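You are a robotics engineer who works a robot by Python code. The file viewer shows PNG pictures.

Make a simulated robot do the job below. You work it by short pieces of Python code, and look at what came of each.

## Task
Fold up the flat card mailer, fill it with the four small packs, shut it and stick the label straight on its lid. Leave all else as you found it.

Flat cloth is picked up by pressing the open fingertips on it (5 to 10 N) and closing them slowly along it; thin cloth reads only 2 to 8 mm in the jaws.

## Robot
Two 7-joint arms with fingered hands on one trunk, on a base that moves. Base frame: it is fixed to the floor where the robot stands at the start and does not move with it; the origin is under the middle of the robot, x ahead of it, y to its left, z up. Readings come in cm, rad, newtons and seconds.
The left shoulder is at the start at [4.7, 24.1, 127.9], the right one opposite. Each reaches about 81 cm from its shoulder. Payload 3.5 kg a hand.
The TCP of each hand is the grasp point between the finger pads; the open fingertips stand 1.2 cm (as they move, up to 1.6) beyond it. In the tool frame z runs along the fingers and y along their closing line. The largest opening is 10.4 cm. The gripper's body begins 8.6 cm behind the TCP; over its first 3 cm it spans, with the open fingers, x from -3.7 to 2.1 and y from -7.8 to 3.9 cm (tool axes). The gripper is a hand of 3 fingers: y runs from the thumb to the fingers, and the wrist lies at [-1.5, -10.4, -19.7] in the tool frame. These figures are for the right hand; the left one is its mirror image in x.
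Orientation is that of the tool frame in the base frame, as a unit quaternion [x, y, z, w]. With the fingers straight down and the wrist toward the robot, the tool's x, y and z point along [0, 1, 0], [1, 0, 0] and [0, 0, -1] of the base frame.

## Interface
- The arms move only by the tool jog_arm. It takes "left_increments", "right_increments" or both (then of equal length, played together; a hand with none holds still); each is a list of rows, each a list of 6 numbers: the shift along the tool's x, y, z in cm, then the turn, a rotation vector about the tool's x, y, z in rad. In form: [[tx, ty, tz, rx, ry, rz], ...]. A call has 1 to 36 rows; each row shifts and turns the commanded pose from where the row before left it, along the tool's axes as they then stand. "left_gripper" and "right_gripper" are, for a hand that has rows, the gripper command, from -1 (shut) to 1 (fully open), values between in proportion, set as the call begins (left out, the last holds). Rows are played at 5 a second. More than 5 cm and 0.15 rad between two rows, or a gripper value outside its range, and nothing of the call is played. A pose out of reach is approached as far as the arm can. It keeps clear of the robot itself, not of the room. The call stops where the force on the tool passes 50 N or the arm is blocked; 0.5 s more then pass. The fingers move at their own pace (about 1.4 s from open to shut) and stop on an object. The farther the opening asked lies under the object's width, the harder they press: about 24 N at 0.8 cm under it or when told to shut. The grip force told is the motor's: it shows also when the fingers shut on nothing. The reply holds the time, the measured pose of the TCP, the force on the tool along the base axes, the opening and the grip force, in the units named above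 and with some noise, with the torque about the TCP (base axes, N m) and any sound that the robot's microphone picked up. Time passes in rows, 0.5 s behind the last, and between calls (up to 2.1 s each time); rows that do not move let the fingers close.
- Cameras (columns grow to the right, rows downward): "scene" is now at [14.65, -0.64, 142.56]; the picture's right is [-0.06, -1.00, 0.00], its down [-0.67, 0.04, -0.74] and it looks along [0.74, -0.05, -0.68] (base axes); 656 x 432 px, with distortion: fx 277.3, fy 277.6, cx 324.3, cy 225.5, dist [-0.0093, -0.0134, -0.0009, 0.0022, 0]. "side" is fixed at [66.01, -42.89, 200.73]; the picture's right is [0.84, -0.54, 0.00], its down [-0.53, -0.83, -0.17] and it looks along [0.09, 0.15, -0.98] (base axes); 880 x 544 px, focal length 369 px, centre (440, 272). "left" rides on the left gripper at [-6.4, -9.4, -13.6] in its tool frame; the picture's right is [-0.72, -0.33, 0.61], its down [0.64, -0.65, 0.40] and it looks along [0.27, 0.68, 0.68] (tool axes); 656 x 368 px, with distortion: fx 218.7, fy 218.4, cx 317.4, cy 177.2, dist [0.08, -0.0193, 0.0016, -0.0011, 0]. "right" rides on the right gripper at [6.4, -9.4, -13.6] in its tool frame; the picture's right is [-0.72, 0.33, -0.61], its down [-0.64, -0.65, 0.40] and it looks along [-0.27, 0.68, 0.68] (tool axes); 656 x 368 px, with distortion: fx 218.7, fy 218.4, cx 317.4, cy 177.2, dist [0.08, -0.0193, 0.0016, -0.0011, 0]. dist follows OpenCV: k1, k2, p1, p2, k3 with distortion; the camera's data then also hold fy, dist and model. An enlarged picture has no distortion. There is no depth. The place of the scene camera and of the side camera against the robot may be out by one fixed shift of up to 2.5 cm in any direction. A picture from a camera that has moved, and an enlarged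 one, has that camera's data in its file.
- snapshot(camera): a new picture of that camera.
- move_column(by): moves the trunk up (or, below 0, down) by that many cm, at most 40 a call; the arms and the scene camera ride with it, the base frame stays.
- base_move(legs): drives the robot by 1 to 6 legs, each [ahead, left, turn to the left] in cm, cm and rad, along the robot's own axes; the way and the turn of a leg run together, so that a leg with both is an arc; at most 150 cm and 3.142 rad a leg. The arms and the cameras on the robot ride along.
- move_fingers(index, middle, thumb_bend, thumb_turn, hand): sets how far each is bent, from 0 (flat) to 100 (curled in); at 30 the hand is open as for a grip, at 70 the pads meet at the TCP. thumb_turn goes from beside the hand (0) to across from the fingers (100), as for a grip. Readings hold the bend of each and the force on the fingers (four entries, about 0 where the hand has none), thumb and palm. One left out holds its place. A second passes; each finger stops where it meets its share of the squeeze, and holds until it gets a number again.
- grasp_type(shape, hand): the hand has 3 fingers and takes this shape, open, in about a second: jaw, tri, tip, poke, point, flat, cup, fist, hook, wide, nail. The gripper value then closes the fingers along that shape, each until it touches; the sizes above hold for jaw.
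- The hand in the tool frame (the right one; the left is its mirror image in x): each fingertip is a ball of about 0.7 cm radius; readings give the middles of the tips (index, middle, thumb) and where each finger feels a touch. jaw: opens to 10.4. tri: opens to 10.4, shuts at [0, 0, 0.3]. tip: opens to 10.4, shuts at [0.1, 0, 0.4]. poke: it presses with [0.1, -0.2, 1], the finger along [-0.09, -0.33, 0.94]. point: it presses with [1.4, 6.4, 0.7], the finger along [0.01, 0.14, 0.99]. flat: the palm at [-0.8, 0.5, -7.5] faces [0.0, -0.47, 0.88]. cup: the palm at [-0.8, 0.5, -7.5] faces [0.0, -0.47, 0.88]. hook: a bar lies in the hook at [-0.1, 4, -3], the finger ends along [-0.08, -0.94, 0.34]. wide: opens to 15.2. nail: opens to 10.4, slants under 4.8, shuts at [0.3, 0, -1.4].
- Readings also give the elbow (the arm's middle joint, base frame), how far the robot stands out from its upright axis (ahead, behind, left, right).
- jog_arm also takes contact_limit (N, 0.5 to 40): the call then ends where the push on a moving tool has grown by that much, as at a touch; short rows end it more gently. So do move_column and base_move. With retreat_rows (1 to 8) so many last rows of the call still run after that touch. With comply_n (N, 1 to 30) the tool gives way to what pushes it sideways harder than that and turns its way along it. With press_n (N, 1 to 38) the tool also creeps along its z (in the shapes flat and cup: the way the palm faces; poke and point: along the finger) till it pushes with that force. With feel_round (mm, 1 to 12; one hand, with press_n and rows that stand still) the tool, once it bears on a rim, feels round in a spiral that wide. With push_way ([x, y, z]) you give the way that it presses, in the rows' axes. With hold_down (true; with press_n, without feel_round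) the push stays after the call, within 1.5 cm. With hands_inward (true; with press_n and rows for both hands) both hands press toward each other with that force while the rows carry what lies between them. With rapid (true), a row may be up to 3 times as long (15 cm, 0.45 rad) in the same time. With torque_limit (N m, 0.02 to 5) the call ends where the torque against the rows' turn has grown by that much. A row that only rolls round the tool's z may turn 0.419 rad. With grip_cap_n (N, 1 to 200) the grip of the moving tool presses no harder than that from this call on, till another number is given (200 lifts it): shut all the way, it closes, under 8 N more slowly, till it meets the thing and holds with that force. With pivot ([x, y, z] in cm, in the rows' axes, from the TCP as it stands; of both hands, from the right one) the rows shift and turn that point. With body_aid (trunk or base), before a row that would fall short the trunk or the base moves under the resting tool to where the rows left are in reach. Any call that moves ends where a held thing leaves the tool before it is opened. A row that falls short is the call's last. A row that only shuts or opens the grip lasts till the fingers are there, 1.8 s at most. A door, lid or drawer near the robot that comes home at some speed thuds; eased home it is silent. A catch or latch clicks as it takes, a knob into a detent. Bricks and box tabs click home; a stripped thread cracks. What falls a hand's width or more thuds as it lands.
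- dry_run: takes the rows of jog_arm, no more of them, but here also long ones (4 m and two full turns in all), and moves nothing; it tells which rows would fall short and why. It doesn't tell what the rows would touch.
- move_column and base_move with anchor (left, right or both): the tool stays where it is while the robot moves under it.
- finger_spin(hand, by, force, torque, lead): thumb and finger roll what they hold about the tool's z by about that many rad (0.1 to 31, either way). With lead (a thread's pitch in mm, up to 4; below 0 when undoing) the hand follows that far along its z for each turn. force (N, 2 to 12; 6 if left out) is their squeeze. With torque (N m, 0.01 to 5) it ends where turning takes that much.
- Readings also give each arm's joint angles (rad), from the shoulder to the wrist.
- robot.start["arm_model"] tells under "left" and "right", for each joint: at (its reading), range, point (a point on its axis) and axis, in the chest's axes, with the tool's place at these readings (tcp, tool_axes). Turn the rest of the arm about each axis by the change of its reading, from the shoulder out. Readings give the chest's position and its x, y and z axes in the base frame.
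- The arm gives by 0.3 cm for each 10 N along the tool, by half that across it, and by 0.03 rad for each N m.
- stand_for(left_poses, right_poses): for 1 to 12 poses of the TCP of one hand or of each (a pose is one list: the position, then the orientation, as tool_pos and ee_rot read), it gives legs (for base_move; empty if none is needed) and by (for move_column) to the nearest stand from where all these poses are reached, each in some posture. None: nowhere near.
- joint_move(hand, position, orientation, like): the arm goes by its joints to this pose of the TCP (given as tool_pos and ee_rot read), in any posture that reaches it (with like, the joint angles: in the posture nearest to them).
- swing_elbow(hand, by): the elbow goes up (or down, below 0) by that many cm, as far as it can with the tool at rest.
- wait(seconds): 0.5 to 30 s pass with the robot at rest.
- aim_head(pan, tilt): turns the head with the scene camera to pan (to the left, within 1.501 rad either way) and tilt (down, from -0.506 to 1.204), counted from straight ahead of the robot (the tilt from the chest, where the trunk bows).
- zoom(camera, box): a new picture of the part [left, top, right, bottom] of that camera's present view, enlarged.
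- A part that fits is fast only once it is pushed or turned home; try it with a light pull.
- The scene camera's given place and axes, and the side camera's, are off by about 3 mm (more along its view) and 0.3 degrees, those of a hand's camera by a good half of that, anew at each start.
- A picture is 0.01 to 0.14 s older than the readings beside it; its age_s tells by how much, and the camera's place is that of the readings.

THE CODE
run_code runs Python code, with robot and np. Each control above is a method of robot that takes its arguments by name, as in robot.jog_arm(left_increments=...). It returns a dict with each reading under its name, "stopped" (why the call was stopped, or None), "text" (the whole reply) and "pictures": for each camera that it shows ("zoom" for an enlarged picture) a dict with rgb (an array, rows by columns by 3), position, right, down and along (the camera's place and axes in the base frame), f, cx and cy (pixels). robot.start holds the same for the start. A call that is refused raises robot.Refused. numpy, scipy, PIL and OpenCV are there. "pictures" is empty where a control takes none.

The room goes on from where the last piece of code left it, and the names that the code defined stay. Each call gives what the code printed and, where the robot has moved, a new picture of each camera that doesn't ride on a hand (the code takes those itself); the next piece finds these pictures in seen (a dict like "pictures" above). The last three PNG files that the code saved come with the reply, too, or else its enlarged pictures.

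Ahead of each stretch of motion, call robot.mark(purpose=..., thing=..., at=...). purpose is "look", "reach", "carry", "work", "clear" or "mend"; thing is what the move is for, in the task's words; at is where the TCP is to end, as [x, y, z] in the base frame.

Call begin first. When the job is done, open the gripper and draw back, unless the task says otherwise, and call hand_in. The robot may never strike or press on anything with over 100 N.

Request:
begin()

```text
The code runs in /workdir/runs/start0.
time_s: 0.0
left_tool_pos: [44.24, 30.08, 95.99]
left_ee_rot: [0.707, 0.707, 0.0, 0.0]
left_wrist_force: [-0.2, 0.0, -0.1]
left_torque: [0.01, -0.02, -0.02]
left_gripper_width: 10.37
left_grasp_force: 0.0
left_shape: jaw
left_bend: [30.0, 30.0, 30.0, 97.0]
left_finger forces: [0.0, 0.0, 0.1, 0.0, 0.0, 0.0]
left_fingertips: [[-0.63, 5.72, 0.26], [1.11, 5.88, 0.37], [0.01, -5.95, 0.22]]
left_joint angles: [0.192, 0.614, -0.099, 2.161, 0.463, -1.506, 0.4]
left_elbow: [10.72, 40.96, 103.69]
right_tool_pos: [46.09, -10.84, 91.84]
right_ee_rot: [0.707, 0.707, 0.0, 0.0]
right_wrist_force: [-0.5, -0.1, 0.3]
right_torque: [0.0, -0.01, 0.01]
right_gripper_width: 10.36
right_grasp_force: 0.1
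right_shape: jaw
right_bend: [30.0, 30.0, 30.0, 97.0]
right_finger forces: [0.1, 0.0, 0.0, 0.0, 0.0, 0.0]
right_fingertips: [[0.6, 5.79, 0.28], [-1.03, 5.92, 0.35], [-0.04, -5.91, 0.25]]
right_joint angles: [0.312, 0.098, -0.492, 1.97, -0.108, -1.566, 0.489]
right_elbow: [14.33, -25.85, 99.28]
trunk travel left (down, up): [-37.5, 37.9]
robot x, y, heading: [0.38, 0.2, -0.002]
stands out: [53.6, 24.0, 48.5, 32.0]
chest position: [2.66, 0.06, 128.13]
chest axes: [[0.9972, 0.0, -0.0753], [0.0, 1.0, 0.0], [0.0753, 0.0, 0.9972]]
head pan, tilt: [-0.063, 0.742]
at 0 s; pictures: scene, side
```

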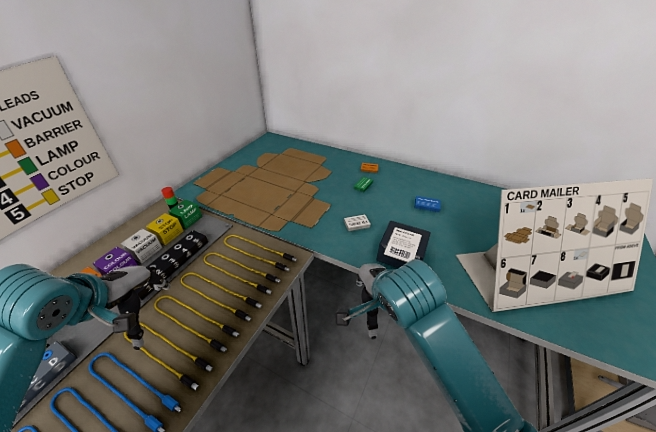

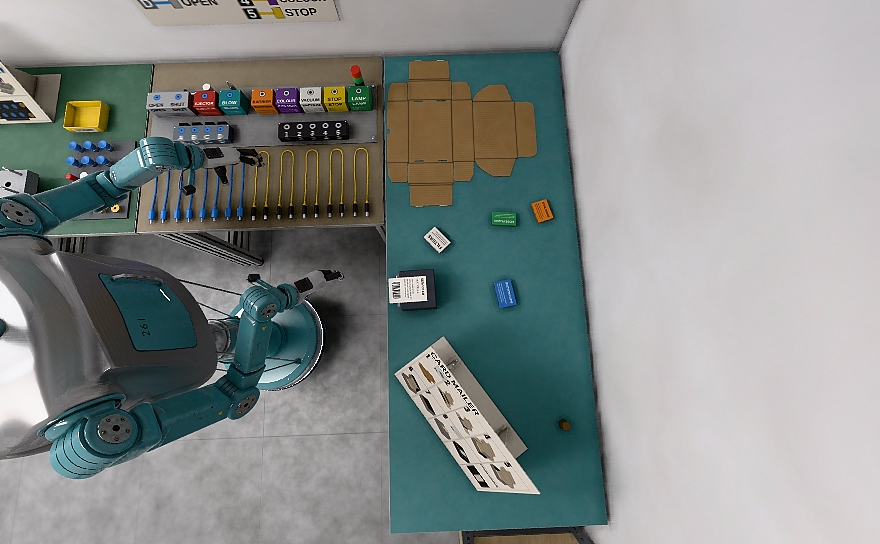

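```python
from PIL import Image
import json
print(robot.start.keys())
for k,v in robot.start['pictures'].items():
    print(k,{a:b for a,b in v.items() if a!='rgb'})
def save(p,name):
    Image.fromarray(np.asarray(p['rgb']).astype(np.uint8)).save(name)
z=robot.zoom(camera='scene',box=[485,170,656,320]); save(z['pictures']['zoom'],'a.png'); print(z['text'])
z=robot.zoom(camera='side',box=[375,45,555,215]); save(z['pictures']['zoom'],'b.png')
z=robot.zoom(camera='scene',box=[180,130,350,250]); save(z['pictures']['zoom'],'c.png')
print(json.dumps(robot.start['arm_model']))
```

```text
dict_keys(['stopped', 'text', 'time_s', 'left_tool_pos', 'left_ee_rot', 'left_wrist_force', 'left_torque', 'left_gripper_width', 'left_grasp_force', 'left_shape', 'left_bend', 'left_finger forces', 'left_fingertips', 'left_joint angles', 'left_elbow', 'right_tool_pos', 'right_ee_rot', 'right_wrist_force', 'right_torque', 'right_gripper_width', 'right_grasp_force', 'right_shape', 'right_bend', 'right_finger forces', 'right_fingertips', 'right_joint angles', 'right_elbow', 'trunk travel left (down, up)', 'robot x, y, heading', 'stands out', 'chest position', 'chest axes', 'head pan, tilt', 'pictures', 'arm_model'])
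scene {'position': array([ 14.65,  -0.64, 142.56]), 'right': array([-0.0633, -0.998 ,  0.    ]), 'down': array([-0.6741,  0.0427, -0.7374]), 'along': array([ 0.7359, -0.0467, -0.6754]), 'f': 277.3, 'cx': 324.3, 'cy': 225.5, 'fy': 277.6, 'dist': array([-0.0093, -0.0134, -0.0009,  0.0022,  0.    ]), 'model': 'radial', 'age_s': 0.084}
right {'position': array([ 36.6 ,  -4.46, 105.51]), 'right': array([ 0.3259, -0.7195,  0.6133]), 'down': array([-0.6518, -0.6408, -0.4055]), 'along': array([ 0.6848, -0.2675, -0.6778]), 'f': 218.7, 'cx': 317.4, 'cy': 177.2, 'fy': 218.4, 'dist': array([ 0.08  , -0.0193,  0.0016, -0.0011,  0.    ]), 'model': 'radial', 'age_s': 0.114}
left {'position': array([ 34.83,  23.74, 109.62]), 'right': array([-0.3268, -0.7185, -0.614 ]), 'down': array([-0.6526,  0.6415, -0.4032]), 'along': array([ 0.6835,  0.269 , -0.6785]), 'f': 218.7, 'cx': 317.4, 'cy': 177.2, 'fy': 218.4, 'dist': array([ 0.08  , -0.0193,  0.0016, -0.0011,  0.    ]), 'model': 'radial', 'age_s': 0.092}
side {'position': array([ 66.01, -42.89, 200.73]), 'right': array([ 0.8403, -0.5421,  0.    ]), 'down': array([-0.5337, -0.8274, -0.1746]), 'along': array([ 0.0947,  0.1468, -0.9846]), 'f': 369.3, 'cx': 440.0, 'cy': 272.0, 'age_s': 0.082}
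2.78 times; it has an f, cx and cy of its own
{"left": {"at": [0.19234, 0.61488, -0.09983, 2.16159, 0.46251, -1.50552, 0.40038], "range": [[-1.15192, 2.96706], [-0.40143, 2.56563], [-2.56563, 2.56563], [0.03491, 2.51327], [-2.86234, 2.86234], [-2.00713, 2.00713], [-3.00197, 3.00197]], "point": [[2.0, 17.35, 0.0], [2.0, 24.05, 0.0], [3.41, 29.27, -7.25], [9.55, 41.21, -23.8], [18.03, 39.0, -20.53], [31.92, 31.63, -9.97], [35.55, 31.63, -14.1]], "axis": [[0.0, -1.0, 0.0], [0.9816, 0.0, 0.1912], [-0.1562, -0.5768, 0.8018], [0.0119, -0.8128, -0.5824], [-0.7333, 0.3889, -0.5577], [-0.2927, -0.9209, -0.2573], [-0.6602, 0.0, 0.7511]], "slides": [false, false, false, false, false, false, false], "tcp": [43.82, 30.12, -28.85], "tool_axes": [[0.0, 1.0, 0.0], [0.9972, 0.0, 0.0753], [0.0753, 0.0, -0.9972]]}, "right": {"at": [0.31276, 0.09826, -0.49131, 1.97135, -0.10751, -1.56539, 0.48939], "range": [[-1.15192, 2.96706], [-0.40143, 2.56563], [-2.56563, 2.56563], [0.03491, 2.51327], [-2.86234, 2.86234], [-2.00713, 2.00713], [-3.00197, 3.00197]], "point": [[2.0, -17.35, 0.0], [2.0, -24.05, 0.0], [4.77, -24.94, -8.57], [13.69, -25.66, -27.91], [21.39, -21.2, -25.0], [34.0, -12.29, -14.05], [37.63, -12.29, -18.19]], "axis": [[0.0, -1.0, 0.0], [-0.9515, 0.0, -0.3077], [0.3062, -0.0981, -0.9469], [0.4223, -0.8774, 0.2275], [0.6663, 0.4707, 0.5784], [0.3539, -0.8823, 0.3103], [0.66, 0.0005, -0.7513]], "slides": [false, false, false, false, false, false, false], "tcp": [45.89, -10.77, -32.94], "tool_axes": [[-0.0008, 1.0, 0.0], [0.9972, 0.0008, 0.075], [0.075, 0.0, -0.9972]]}}
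at 0 s; pictures: a.png, b.png, c.png
```

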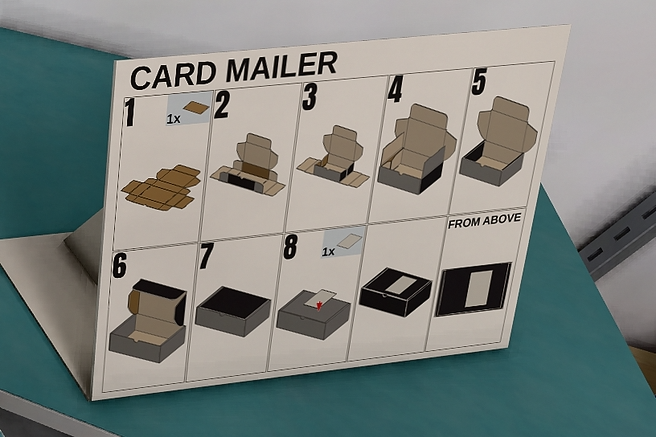

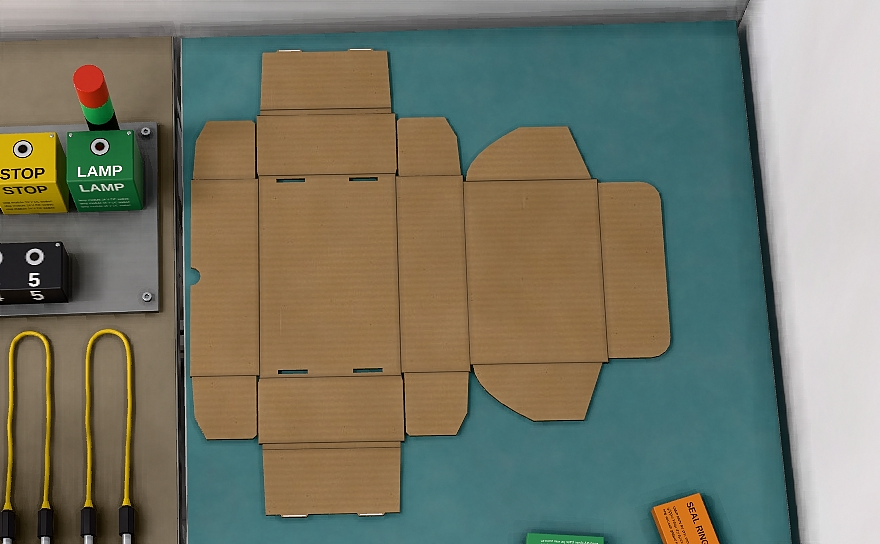

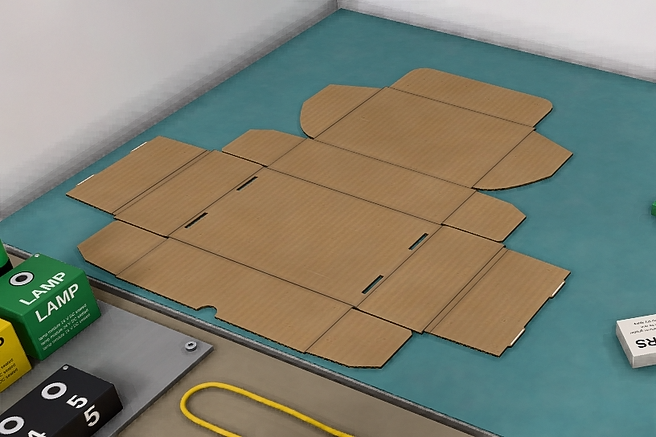

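```python
z=robot.zoom(camera='scene',box=[500,195,580,255]); save(z['pictures']['zoom'],'a.png'); print(z['text'])
z=robot.zoom(camera='scene',box=[570,188,650,248]); save(z['pictures']['zoom'],'b.png')
z=robot.zoom(camera='scene',box=[495,240,645,310]); save(z['pictures']['zoom'],'c.png')
```

```text
7.19 times; it has an f, cx and cy of its own
at 0 s; pictures: a.png, b.png, c.png
```

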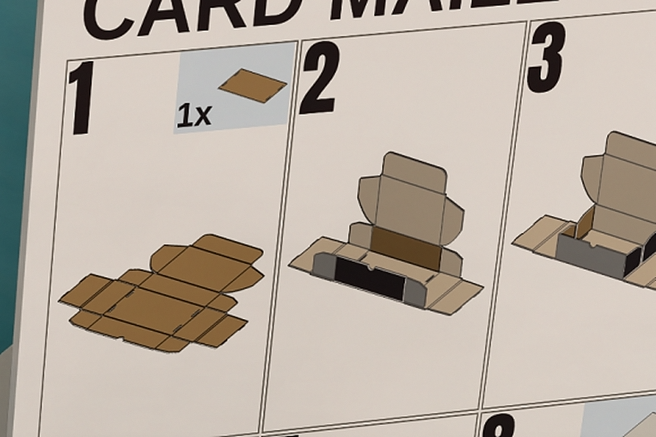

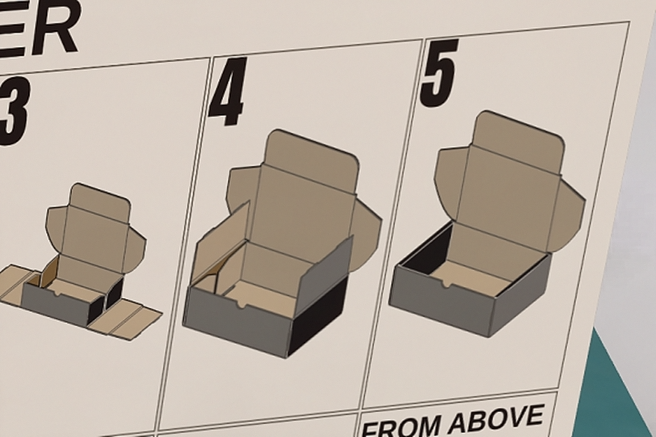

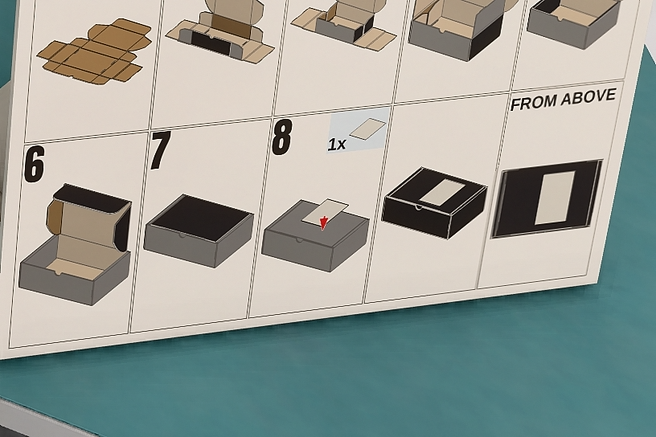

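```python
z=robot.zoom(camera='scene',box=[330,150,460,280]); save(z['pictures']['zoom'],'a.png'); print(z['text'])
z=robot.zoom(camera='side',box=[375,190,575,330]); save(z['pictures']['zoom'],'b.png')
z=robot.zoom(camera='side',box=[375,320,615,520]); save(z['pictures']['zoom'],'c.png')
```

```text
3.36 times; it has an f, cx and cy of its own
at 0 s; pictures: a.png, b.png, c.png
```

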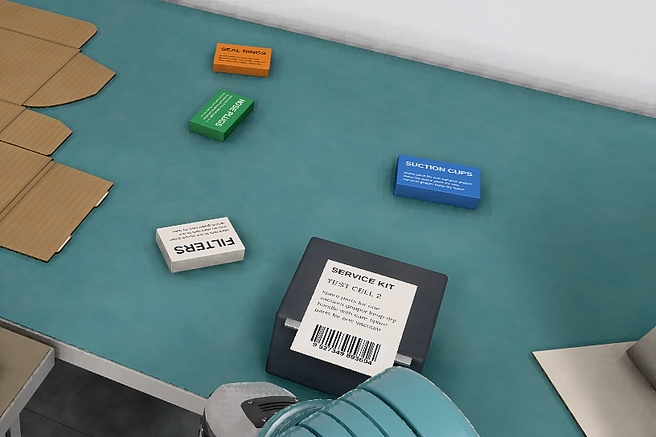

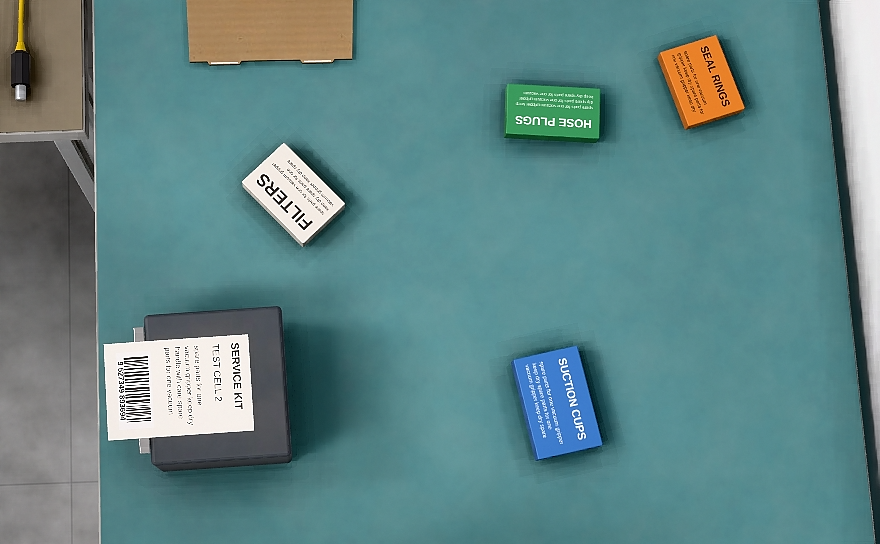

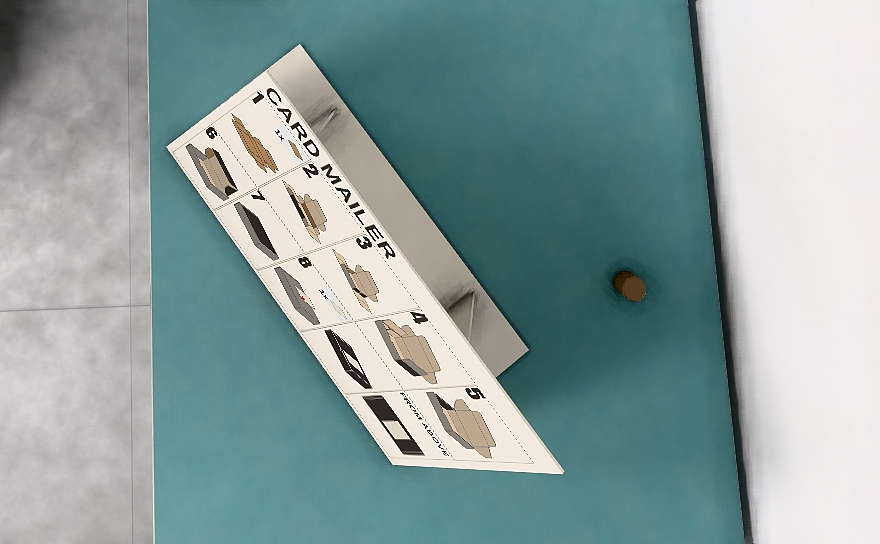

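```python
import cv2
from scipy.spatial.transform import Rotation as Rot
def ray(p,u,v):
    fx=p['f']; fy=p.get('fy',fx)
    if 'dist' in p and p['dist'] is not None:
        K=np.array([[fx,0,p['cx']],[0,fy,p['cy']],[0,0,1.]])
        x,y=cv2.undistortPoints(np.array([[[u,v]]],float),K,np.array(p['dist'],float))[0,0]
    else:
        x=(u-p['cx'])/fx; y=(v-p['cy'])/fy
    d=np.array(p['along'])+x*np.array(p['right'])+y*np.array(p['down'])
    return np.array(p['position'],float), d/np.linalg.norm(d)
def onz(p,u,v,z):
    o,d=ray(p,u,v); return o+d*(z-o[2])/d[2]
def proj(p,X):
    X=np.atleast_2d(np.array(X,float))-np.array(p['position'])
    c=np.stack([X@p['right'],X@p['down'],X@p['along']],1)
    fx=p['f']; fy=p.get('fy',fx)
    K=np.array([[fx,0,p['cx']],[0,fy,p['cy']],[0,0,1.]])
    d=np.array(p['dist'],float) if 'dist' in p and p['dist'] is not None else np.zeros(5)
    return cv2.projectPoints(c,np.zeros(3),np.zeros(3),K,d)[0][:,0]
def tri(*obs):
    A=np.zeros((3,3));b=np.zeros(3);rs=[]
    for p,u,v in obs:
        o,d=ray(p,u,v);M=np.eye(3)-np.outer(d,d);A+=M;b+=M@o;rs.append((o,d))
    X=np.linalg.solve(A,b)
    return X,[np.linalg.norm(np.cross(X-o,d)) for o,d in rs]
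def zoom(cam,box,name=None):
    p=robot.zoom(camera=cam,box=box)['pictures']['zoom']
    if name: save(p,name)
    return p
np.set_printoptions(precision=2,suppress=True,linewidth=160)
zs=zoom('side',[375,45,555,215]); zc=zoom('scene',[180,130,350,250])
for p in (zs,zc): print({a:b for a,b in p.items() if a!='rgb'})
pairs={'base BL':((395,175),(265,166)),'base BR':((402,373),(441,225)),'base FL':((259,177),(169,237)),'base FR':((259,376),(358,306)),
'lid TL':((597,180),(389,87)),'lid TR':((608,361),(534,128)),'left in far':((388,51),(160,136)),'left in near':((263,53),(66,194)),'right in far':((399,512),(571,271)),'right in near':((265,514),(499,356))}
for k,(a,b) in pairs.items():
    X,e=tri((zs,*a),(zc,*b)); print(k,X,np.array(e))
for c in ['left','right']:
    save(robot.start['pictures'][c],c+'.png')
```

```text
{'position': array([ 66.01, -42.89, 200.73]), 'right': array([ 0.84, -0.54,  0.  ]), 'down': array([-0.53, -0.83, -0.17]), 'along': array([ 0.09,  0.15, -0.98]), 'f': 1181.8, 'cx': 360.0, 'cy': 726.4, 'age_s': 0.082}
{'position': array([ 14.65,  -0.64, 142.56]), 'right': array([-0.06, -1.  ,  0.  ]), 'down': array([-0.67,  0.04, -0.74]), 'along': array([ 0.74, -0.05, -0.68]), 'f': 1004.4, 'cx': 545.0, 'cy': 347.7, 'age_s': 0.084}
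base BL [114.84  25.29  80.77] [0.4 0.4]
base BR [102.55   5.14  80.39] [0.35 0.35]
base FL [101.94  33.42  80.63] [0.42 0.42]
base FR [89.13 12.92 80.94] [0.46 0.46]
lid TL [133.64  12.45  80.37] [0.62 0.62]
lid TR [122.35  -5.82  80.13] [0.36 0.36]
left in far [122.88  38.97  80.49] [0.5 0.5]
left in near [110.63  46.4   80.72] [0.46 0.46]
right in far [93.53 -7.99 80.58] [0.29 0.29]
right in near [81.41 -0.46 80.69] [0.27 0.27]
at 0 s; pictures: left.png, right.png
```

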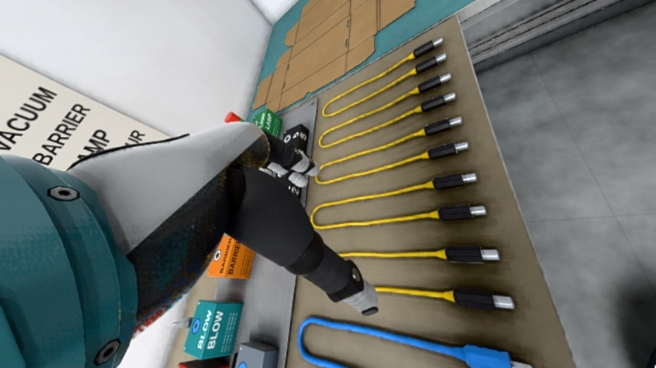

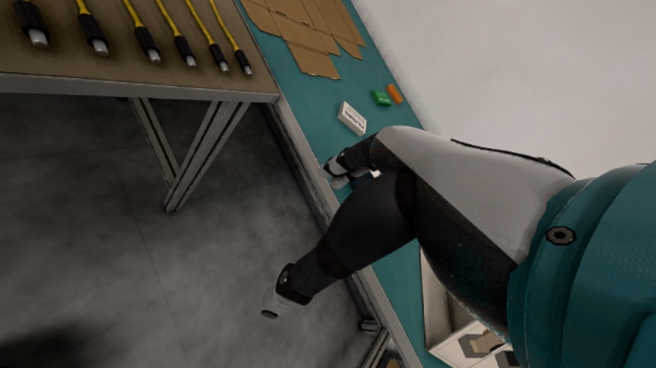

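```python
from PIL import ImageDraw
TH=np.arctan2(-0.5421,0.8403)
U=np.array([np.cos(TH),np.sin(TH),0]);V=np.array([-np.sin(TH),np.cos(TH),0]);Z=np.array([0,0,1.])
def T(X): X=np.array(X,float); return np.array([X@U,X@V,X[2]])
def W(t): return t[0]*U+t[1]*V+t[2]*Z
def ortho(p,ur,vr,z,s=10,name=None,grid=5):
    us=np.arange(ur[1],ur[0],-1/s); vs=np.arange(vr[1],vr[0],-1/s)
    uu,vv=np.meshgrid(us,vs,indexing='ij')
    P=uu[...,None]*U+vv[...,None]*V+z*Z
    px=proj(p,P.reshape(-1,3)).reshape(*uu.shape,2).astype(np.float32)
    im=cv2.remap(np.asarray(p['rgb']).astype(np.uint8),px[...,0],px[...,1],cv2.INTER_CUBIC)
    I=Image.fromarray(im); d=ImageDraw.Draw(I)
    if grid:
        for u in np.arange(np.ceil(ur[0]/grid)*grid,ur[1],grid):
            y=(ur[1]-u)*s; d.line([0,y,8,y],fill=(255,255,0)); d.text((10,y-5),'%g'%u,fill=(255,255,0))
        for v in np.arange(np.ceil(vr[0]/grid)*grid,vr[1],grid):
            x=(vr[1]-v)*s; d.line([x,0,x,8],fill=(255,255,0)); d.text((x-5,10),'%g'%v,fill=(255,255,0))
        for u in np.arange(np.ceil(ur[0]/grid)*grid,ur[1],grid):
            for v in np.arange(np.ceil(vr[0]/grid)*grid,vr[1],grid):
                x=(vr[1]-v)*s;y=(ur[1]-u)*s; d.point([x,y],fill=(255,255,0))
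    if name: I.save(name)
    return I
S0=robot.start
ortho(S0['pictures']['side'],(-40,140),(-70,130),80.5,s=5,name='a.png',grid=10)
def tips(r,h):
    R=Rot.from_quat(r[h+'_ee_rot']); return np.array(r[h+'_tool_pos'])+R.apply(np.array(r[h+'_fingertips']))
def overlay(p,pts,name,col=(255,0,0)):
    I=Image.fromarray(np.asarray(p['rgb']).astype(np.uint8)); d=ImageDraw.Draw(I)
    for x,y in proj(p,pts): d.ellipse([x-3,y-3,x+3,y+3],outline=col)
    I.save(name)
print(tips(S0,'right'),tips(S0,'left'))
p=zoom('side',[240,240,360,320]); overlay(p,tips(S0,'right'),'b.png')
p=zoom('scene',[320,260,440,350]); overlay(p,tips(S0,'right'),'c.png')
print(T(S0['left_tool_pos']),T(S0['right_tool_pos']))
```

```text
[[ 51.88 -10.24  91.56]
 [ 52.01 -11.87  91.49]
 [ 40.18 -10.88  91.59]] [[49.96 29.45 95.73]
 [50.12 31.19 95.62]
 [38.29 30.09 95.77]]
[20.87 49.26 95.99] [44.61 15.88 91.84]
at 0 s; pictures: a.png, b.png, c.png
```

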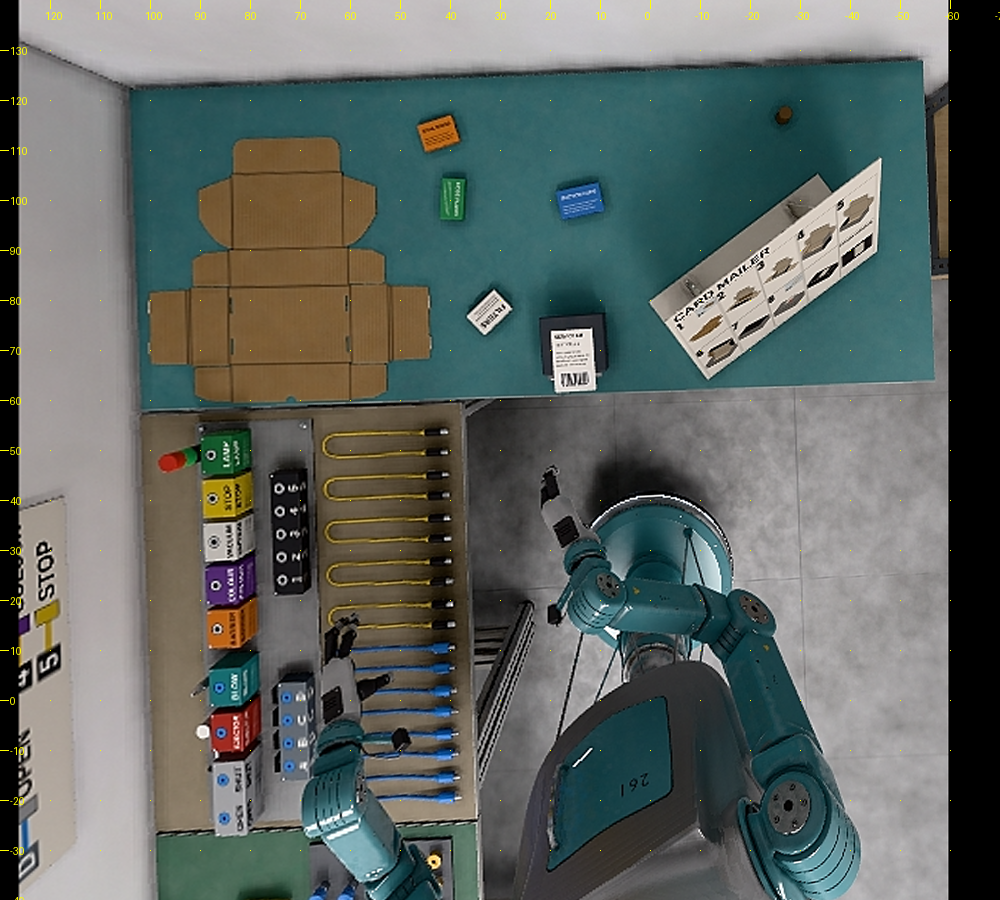

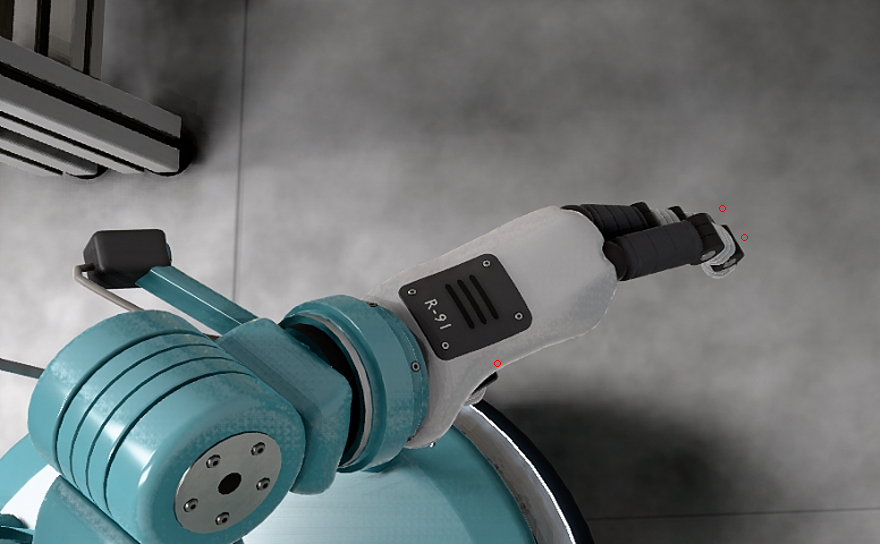

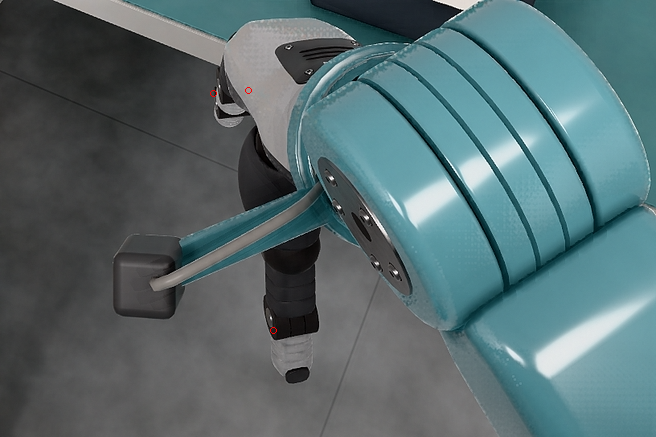

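```python
pl=zoom('left',[240,0,430,120],'a.png'); pr=zoom('right',[220,0,420,140],'b.png')
p=zoom('side',[190,125,290,205]); overlay(p,tips(S0,'left'),'c.png'); pls=p
for p in (pl,pr): print({a:b for a,b in p.items() if a!='rgb'})
```

```text
{'position': array([ 34.83,  23.74, 109.62]), 'right': array([-0.33, -0.72, -0.61]), 'down': array([-0.65,  0.64, -0.4 ]), 'along': array([ 0.68,  0.27, -0.68]), 'f': 710.8, 'cx': 272.6, 'cy': 555.6, 'age_s': 0.092}
{'position': array([ 36.6 ,  -4.46, 105.51]), 'right': array([ 0.33, -0.72,  0.61]), 'down': array([-0.65, -0.64, -0.41]), 'along': array([ 0.68, -0.27, -0.68]), 'f': 607.6, 'cx': 320.7, 'cy': 474.9, 'age_s': 0.114}
at 0 s; pictures: a.png, b.png, c.png
```

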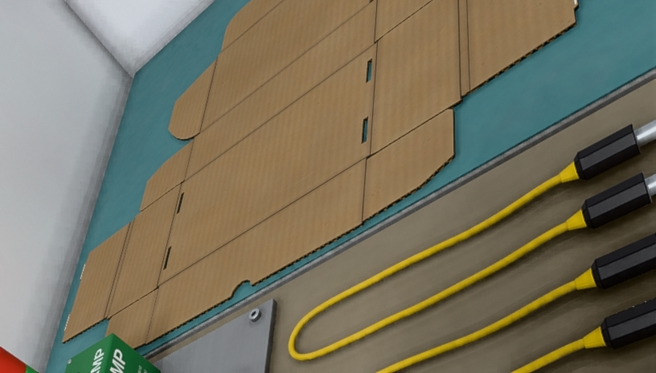

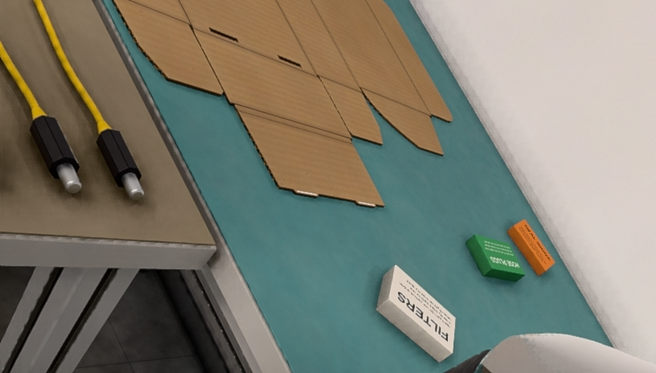

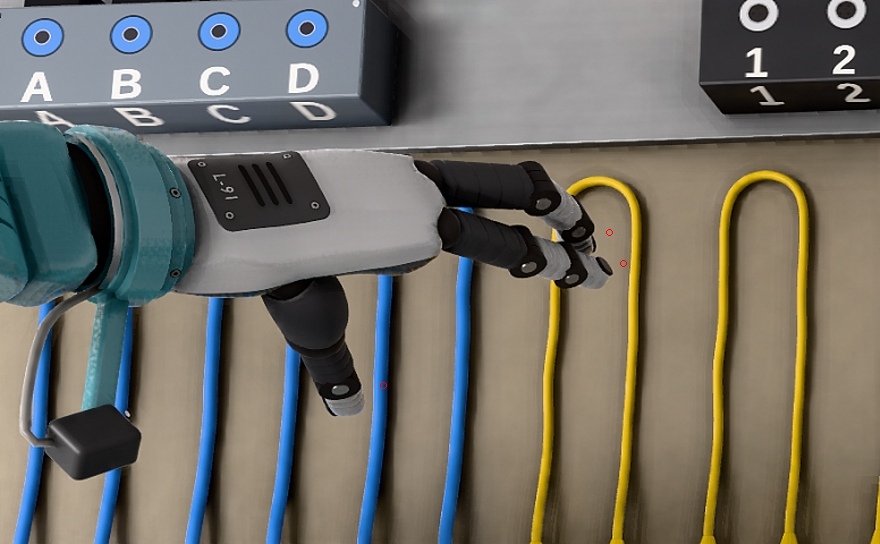

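```python
from scipy.optimize import least_squares
def sh(p,s): q=dict(p); q['position']=np.array(p['position'])+s; return q
prs=zoom('side',[240,240,360,320]); prc=zoom('scene',[320,260,440,350])
plc=zoom('scene',[100,250,200,360],'a.png'); overlay(plc,tips(S0,'left'),'a.png')
obs={'base FR':dict(zs=(259,376),zc=(358,306),pl=(367,157),pr=(191,26)),
'base BR':dict(zs=(402,373),zc=(441,225),pl=(376,42),pr=(317,76)),
'base FL':dict(zs=(259,177),zc=(169,237),pl=(158,287)),
'base BL':dict(zs=(395,175),zc=(265,166),pl=(183,181)),
'rin near':dict(zs=(265,514),zc=(499,356),pl=(576,24),pr=(279,187)),
'rin far':dict(zs=(399,512),zc=(571,271),pr=(384,205)),
'lin near':dict(zs=(263,53),zc=(66,194),pl=(63,341)),
'lid TL':dict(zs=(597,180),zc=(389,87),pl=(222,50)),
}
cams=dict(zs=zs,zc=zc,pl=pl,pr=pr)
keys=list(obs)
X0=[tri(*[(cams[c],*uv) for c,uv in obs[k].items()])[0] for k in keys]
tl=tips(S0,'left');tr=tips(S0,'right')
def res(x):
    s=x[:3];o=[]
    for i,k in enumerate(keys):
        X=x[3+3*i:6+3*i]
        for c,uv in obs[k].items():
            p=sh(cams[c],s) if c in('zs','zc') else cams[c]
            a,d=ray(p,*uv); o+=list(np.cross(X-a,d))
    for p,uv,X in [(pls,(346,402),tl[2]),(pls,(594,272),tl[0]),(prc,(295,366),tr[2]),(prs,(718,262),tr[1])]:
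        a,d=ray(sh(p,s),*uv); o+=list(2*np.cross(X-a,d))
    return np.array(o)
f=least_squares(res,np.r_[0,0,0,np.ravel(X0)]); print(f.x[:3]); print(f.x[3:].reshape(-1,3)); print(f.fun.reshape(-1,3))
SH=f.x[:3]
```

```text
[ 1.48  0.27 -0.61]
[[ 90.68  13.3   80.19]
 [103.83   5.22  80.11]
 [103.46  33.72  79.89]
 [116.3   25.5   80.1 ]
 [ 82.85  -0.27  80.14]
 [ 94.9   -7.77  80.27]
 [112.12  46.61  80.02]
 [134.82  12.45  79.98]]
[[ 0.4  -0.08  0.04]
 [-0.33  0.17 -0.36]
 [ 0.08  0.19  0.09]
 [ 0.05 -0.18 -0.03]
 [ 0.38 -0.2   0.03]
 [-0.09  0.33 -0.1 ]
 [ 0.    0.16 -0.1 ]
 [-0.01 -0.24 -0.13]
 [ 0.45 -0.08  0.09]
 [-0.24  0.13 -0.27]
 [-0.03  0.09 -0.03]
 [ 0.45 -0.13  0.11]
 [-0.18  0.14 -0.22]
 [-0.04  0.1  -0.12]
 [ 0.3  -0.12 -0.  ]
 [-0.11  0.15 -0.12]
 [ 0.07  0.2  -0.05]
 [-0.04 -0.21 -0.11]
 [ 0.23 -0.15  0.01]
 [-0.09  0.3  -0.16]
 [-0.02 -0.15 -0.03]
 [ 0.53 -0.09  0.13]
 [-0.23  0.16 -0.23]
 [-0.08  0.11 -0.13]
 [ 0.67 -0.36  0.21]
 [-0.17  0.38 -0.26]
 [-0.09  0.08 -0.32]
 [ 0.07  0.16  0.1 ]
 [ 0.35 -0.48 -0.39]
 [-0.35  0.54 -0.28]
 [-0.41 -0.1   0.03]]
at 0 s; pictures: a.png
```

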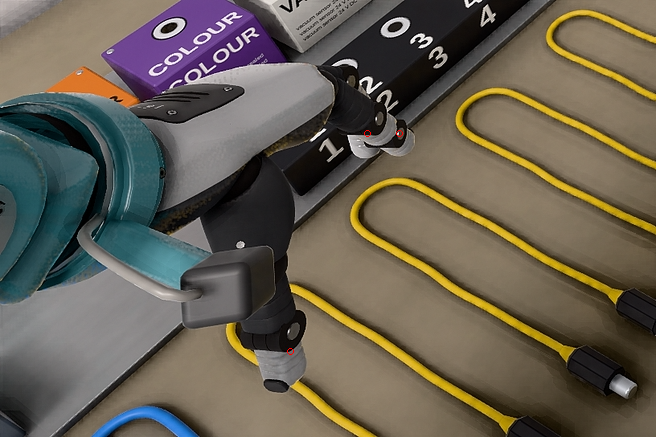

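```python
p=zoom('right',[285,40,365,90],'a.png')
p=zoom('right',[240,250,330,330],'b.png')
p=zoom('scene',[230,230,560,432],'c.png')
```

```text
at 0 s; pictures: a.png, b.png, c.png
```

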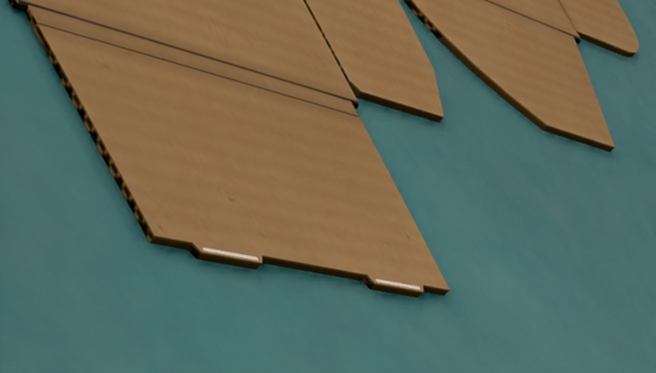

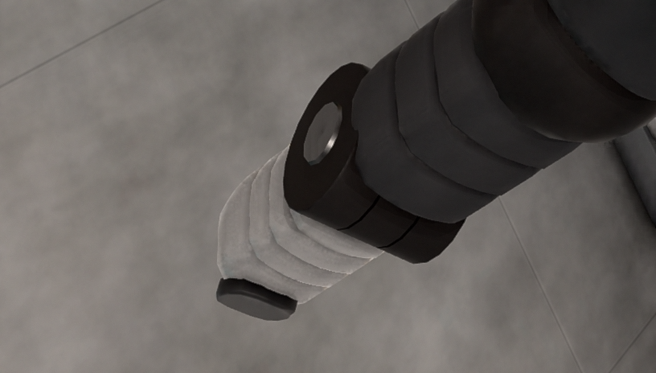

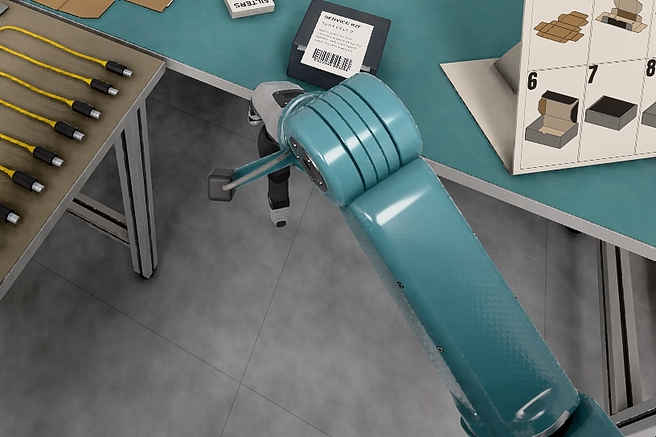

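```python
zs2=sh(zoom('side',[380,52,545,212]),SH)
ortho(zs2,(56,118),(40,106),80.1,s=15,name='a.png',grid=2)
p=zoom('left',[320,270,400,330],'b.png')
p=zoom('side',[130,200,400,420],'c.png')
```

```text
at 0 s; pictures: a.png, b.png, c.png
```

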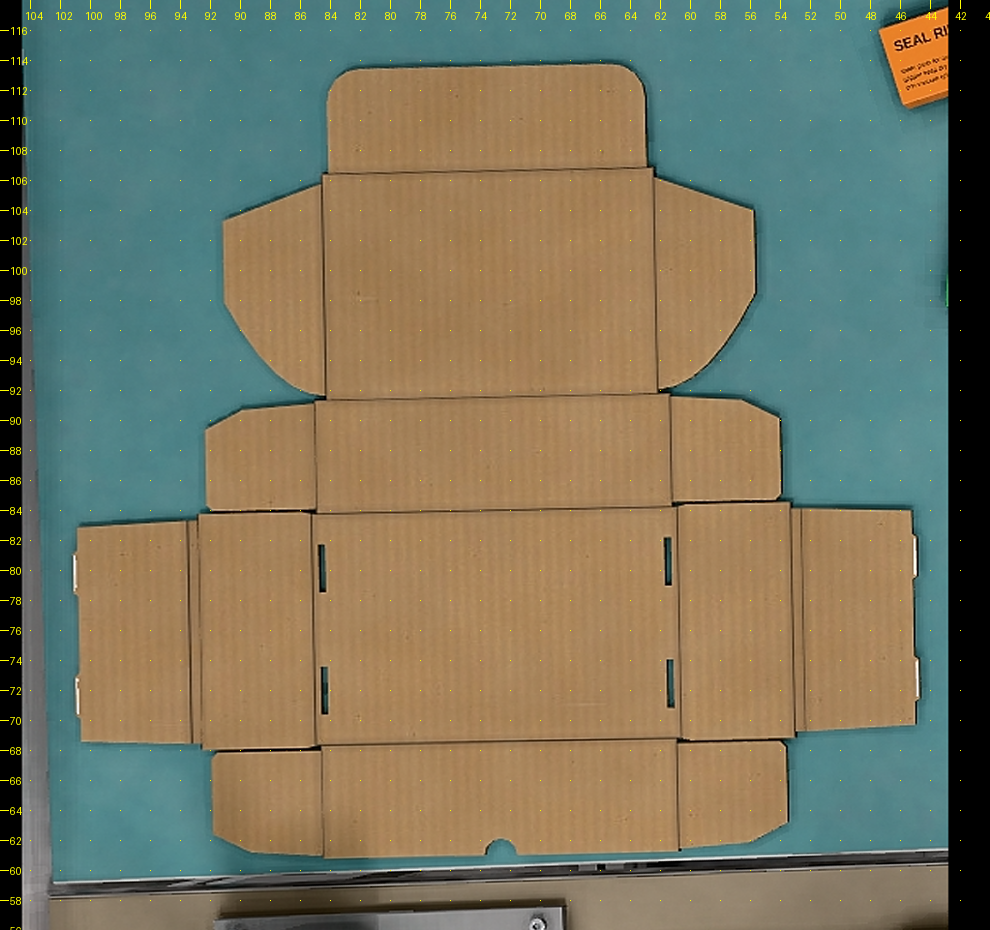

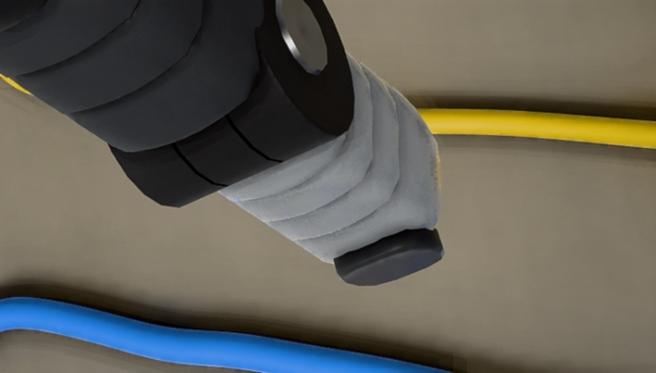

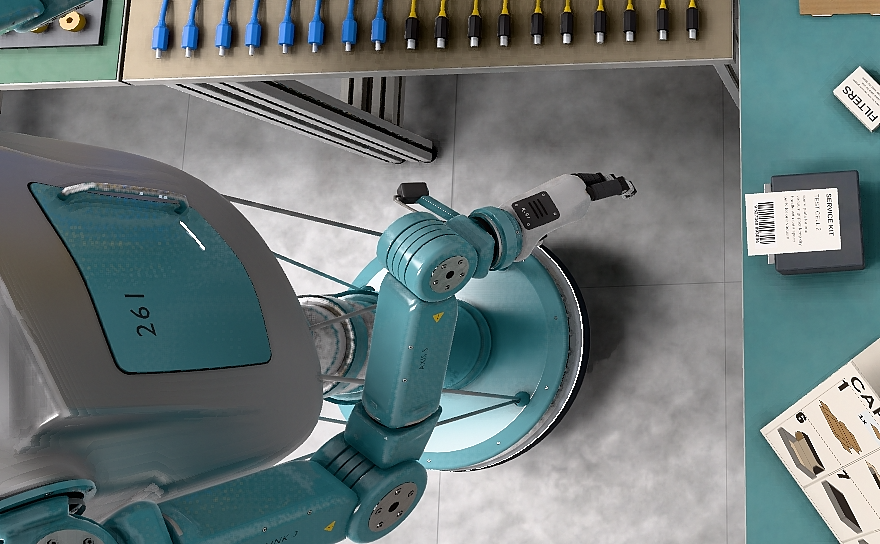

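```python
import time
SC=sh(S0['pictures']['scene'],SH); SD=sh(S0['pictures']['side'],SH)
print('bench leg foot',T(onz(SC,303,365,0)))
print('bench corner',T(tri((SC,313,252),(SD,384,224))[0]), T(tri((sh(zc,SH),2,258),(sh(zs,SH),172,130))[0]))
print('robot',T([0.38,0.2,0]))
def rel_rows(h,r,pos,quat,n=1):
    R0=Rot.from_quat(r[h+'_ee_rot']);p0=np.array(r[h+'_tool_pos'])
    return [list(R0.inv().apply(np.array(pos)-p0))+list((R0.inv()*Rot.from_quat(quat)).as_rotvec())]
for x in [70,75,80,85,90,95,100,110]:
    d=robot.dry_run(right_increments=rel_rows('right',S0,[x,-24,82],[0.707,0.707,0,0]))
    print(x,d['text'])
    print(robot.stand_for(right_poses=[[x,-24,82,0.707,0.707,0,0]])['text'])
```

```text
bench leg foot [55.47 43.8   0.  ]
bench corner [60.87 38.6  80.01] [57.48 92.39 80.55]
robot [0.21 0.37 0.  ]
70 right hand would fall short: row 1 (row 1: the arm is stretched; short by 3.0 cm and 0.0 rad; the last pose is in reach with the trunk moved by -15.0 cm; with body_aid the robot looks for a place from which the rows are in reach)
right fingertips at the last pose, as now bent (base frame): [[75.7, -23.3, 81.6], [75.8, -25.0, 81.5], [64.0, -23.9, 81.7]]
legs: []
by: -30.0
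75 right hand would fall short: row 1 (row 1: the arm is stretched; short by 8.0 cm and 0.0 rad; the last pose is in reach with the trunk moved by -20.0 cm; with body_aid the robot looks for a place from which the rows are in reach)
right fingertips at the last pose, as now bent (base frame): [[80.7, -23.3, 81.6], [80.8, -25.0, 81.5], [69.0, -23.9, 81.7]]
legs: [[7.5, 0.0, 0.0]]
by: -20.0
80 right hand would fall short: row 1 (row 1: the arm is stretched; short by 12.8 cm and 0.0 rad; the last pose is in reach with the trunk moved by -35.0 cm; with body_aid the robot looks for a place from which the rows are in reach)
right fingertips at the last pose, as now bent (base frame): [[85.7, -23.3, 81.6], [85.8, -25.0, 81.5], [74.0, -23.9, 81.7]]
legs: [[15.0, 0.0, 0.0]]
by: -20.0
85 right hand would fall short: row 1 (row 1: the arm is stretched; short by 17.7 cm and 0.0 rad; the last pose is in reach with the trunk moved by -35.0 cm; with body_aid the robot looks for a place from which the rows are in reach)
right fingertips at the last pose, as now bent (base frame): [[90.7, -23.3, 81.6], [90.8, -25.0, 81.5], [79.0, -23.9, 81.7]]
legs: [[15.0, 0.0, 0.0]]
by: -30.0
90 right hand would fall short: row 1 (row 1: the arm is stretched; short by 22.5 cm and 0.0 rad; no clear posture reaches the last pose from here; it does with the base 20.0 cm ahead and 0.0 to the left and the trunk moved by -15.0; with body_aid the robot looks for a place from which the rows are in reach)
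right fingertips at the last pose, as now bent (base frame): [[95.7, -23.3, 81.6], [95.8, -25.0, 81.5], [84.0, -23.9, 81.7]]
legs: [[22.5, 0.0, 0.0]]
by: -20.0
95 right hand would fall short: row 1 (row 1: the arm is stretched; short by 27.4 cm and 0.0 rad; no clear posture reaches the last pose from here; it does with the base 20.0 cm ahead and 0.0 to the left and the trunk moved by -30.0; with body_aid the robot looks for a place from which the rows are in reach)
right fingertips at the last pose, as now bent (base frame): [[100.7, -23.3, 81.6], [100.8, -25.0, 81.5], [89.0, -23.9, 81.7]]
legs: [[30.0, 0.0, 0.0]]
by: -20.0
100 right hand would fall short: row 1 (row 1: the arm is stretched; short by 32.3 cm and 0.0 rad; no clear posture reaches the last pose from here; it does with the base 30.0 cm ahead and 0.0 to the left and the trunk moved by -15.0; with body_aid the robot looks for a place from which the rows are in reach)
right fingertips at the last pose, as now bent (base frame): [[105.7, -23.3, 81.6], [105.8, -25.0, 81.5], [94.0, -23.9, 81.7]]
legs: [[30.0, -7.5, 0.0]]
by: -30.0
110 right hand would fall short: row 1 (row 1: the arm is stretched; short by 42.1 cm and 0.0 rad; no clear posture reaches the last pose from here; it does with the base 45.0 cm ahead and 0.0 to the left and the trunk moved by -15.0; with body_aid the robot looks for a place from which the rows are in reach)
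right fingertips at the last pose, as now bent (base frame): [[115.7, -23.3, 81.6], [115.8, -25.0, 81.5], [104.0, -23.9, 81.7]]
legs: [[37.5, 0.0, 0.0], [0.0, 0.0, 0.262]]
by: -20.0
at 0 s; pictures: scene, side
```

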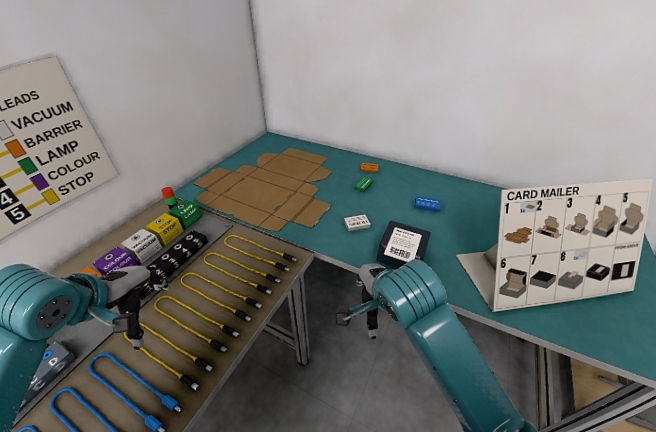

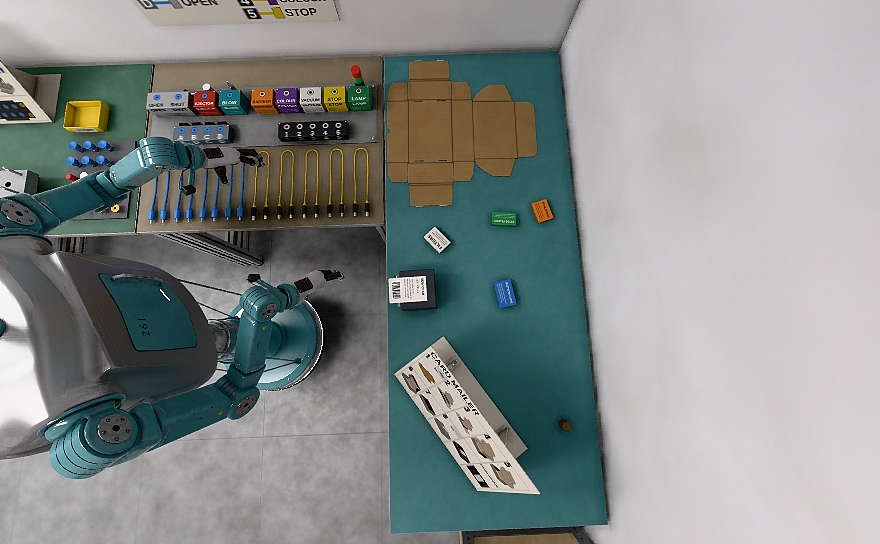

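```python
import re
def probe(x,z):
    t=robot.dry_run(right_increments=rel_rows('right',S0,[x,-22.5,z],[0.707,0.707,0,0]))['text']
    if 'fall short' not in t: return 0
    m=re.search(r'in reach with the trunk moved by (-?[\d.]+)',t)
    return float(m.group(1)) if m else None
t0=time.time()
for z in (82,65):
    print(z,[(x,probe(x,z)) for x in range(66,94,1)])
print(time.time()-t0)
p=zoom('side',[0,100,340,500],'a.png')
```

```text
82 [(66, 0), (67, 0), (68, -10.0), (69, -10.0), (70, -15.0), (71, -15.0), (72, -15.0), (73, -20.0), (74, -20.0), (75, -20.0), (76, -25.0), (77, -25.0), (78, -30.0), (79, -30.0), (80, -35.0), (81, -35.0), (82, -25.0), (83, -30.0), (84, -30.0), (85, -35.0), (86, None), (87, None), (88, None), (89, None), (90, None), (91, None), (92, None), (93, None)]
65 [(66, -20.0), (67, -20.0), (68, -20.0), (69, -20.0), (70, -20.0), (71, -25.0), (72, -25.0), (73, -25.0), (74, -25.0), (75, -30.0), (76, -30.0), (77, -30.0), (78, -30.0), (79, -35.0), (80, -35.0), (81, -35.0), (82, -30.0), (83, -35.0), (84, -35.0), (85, -35.0), (86, -35.0), (87, None), (88, None), (89, None), (90, None), (91, None), (92, None), (93, None)]
19.55389904975891
at 0 s; pictures: scene, side, a.png
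```

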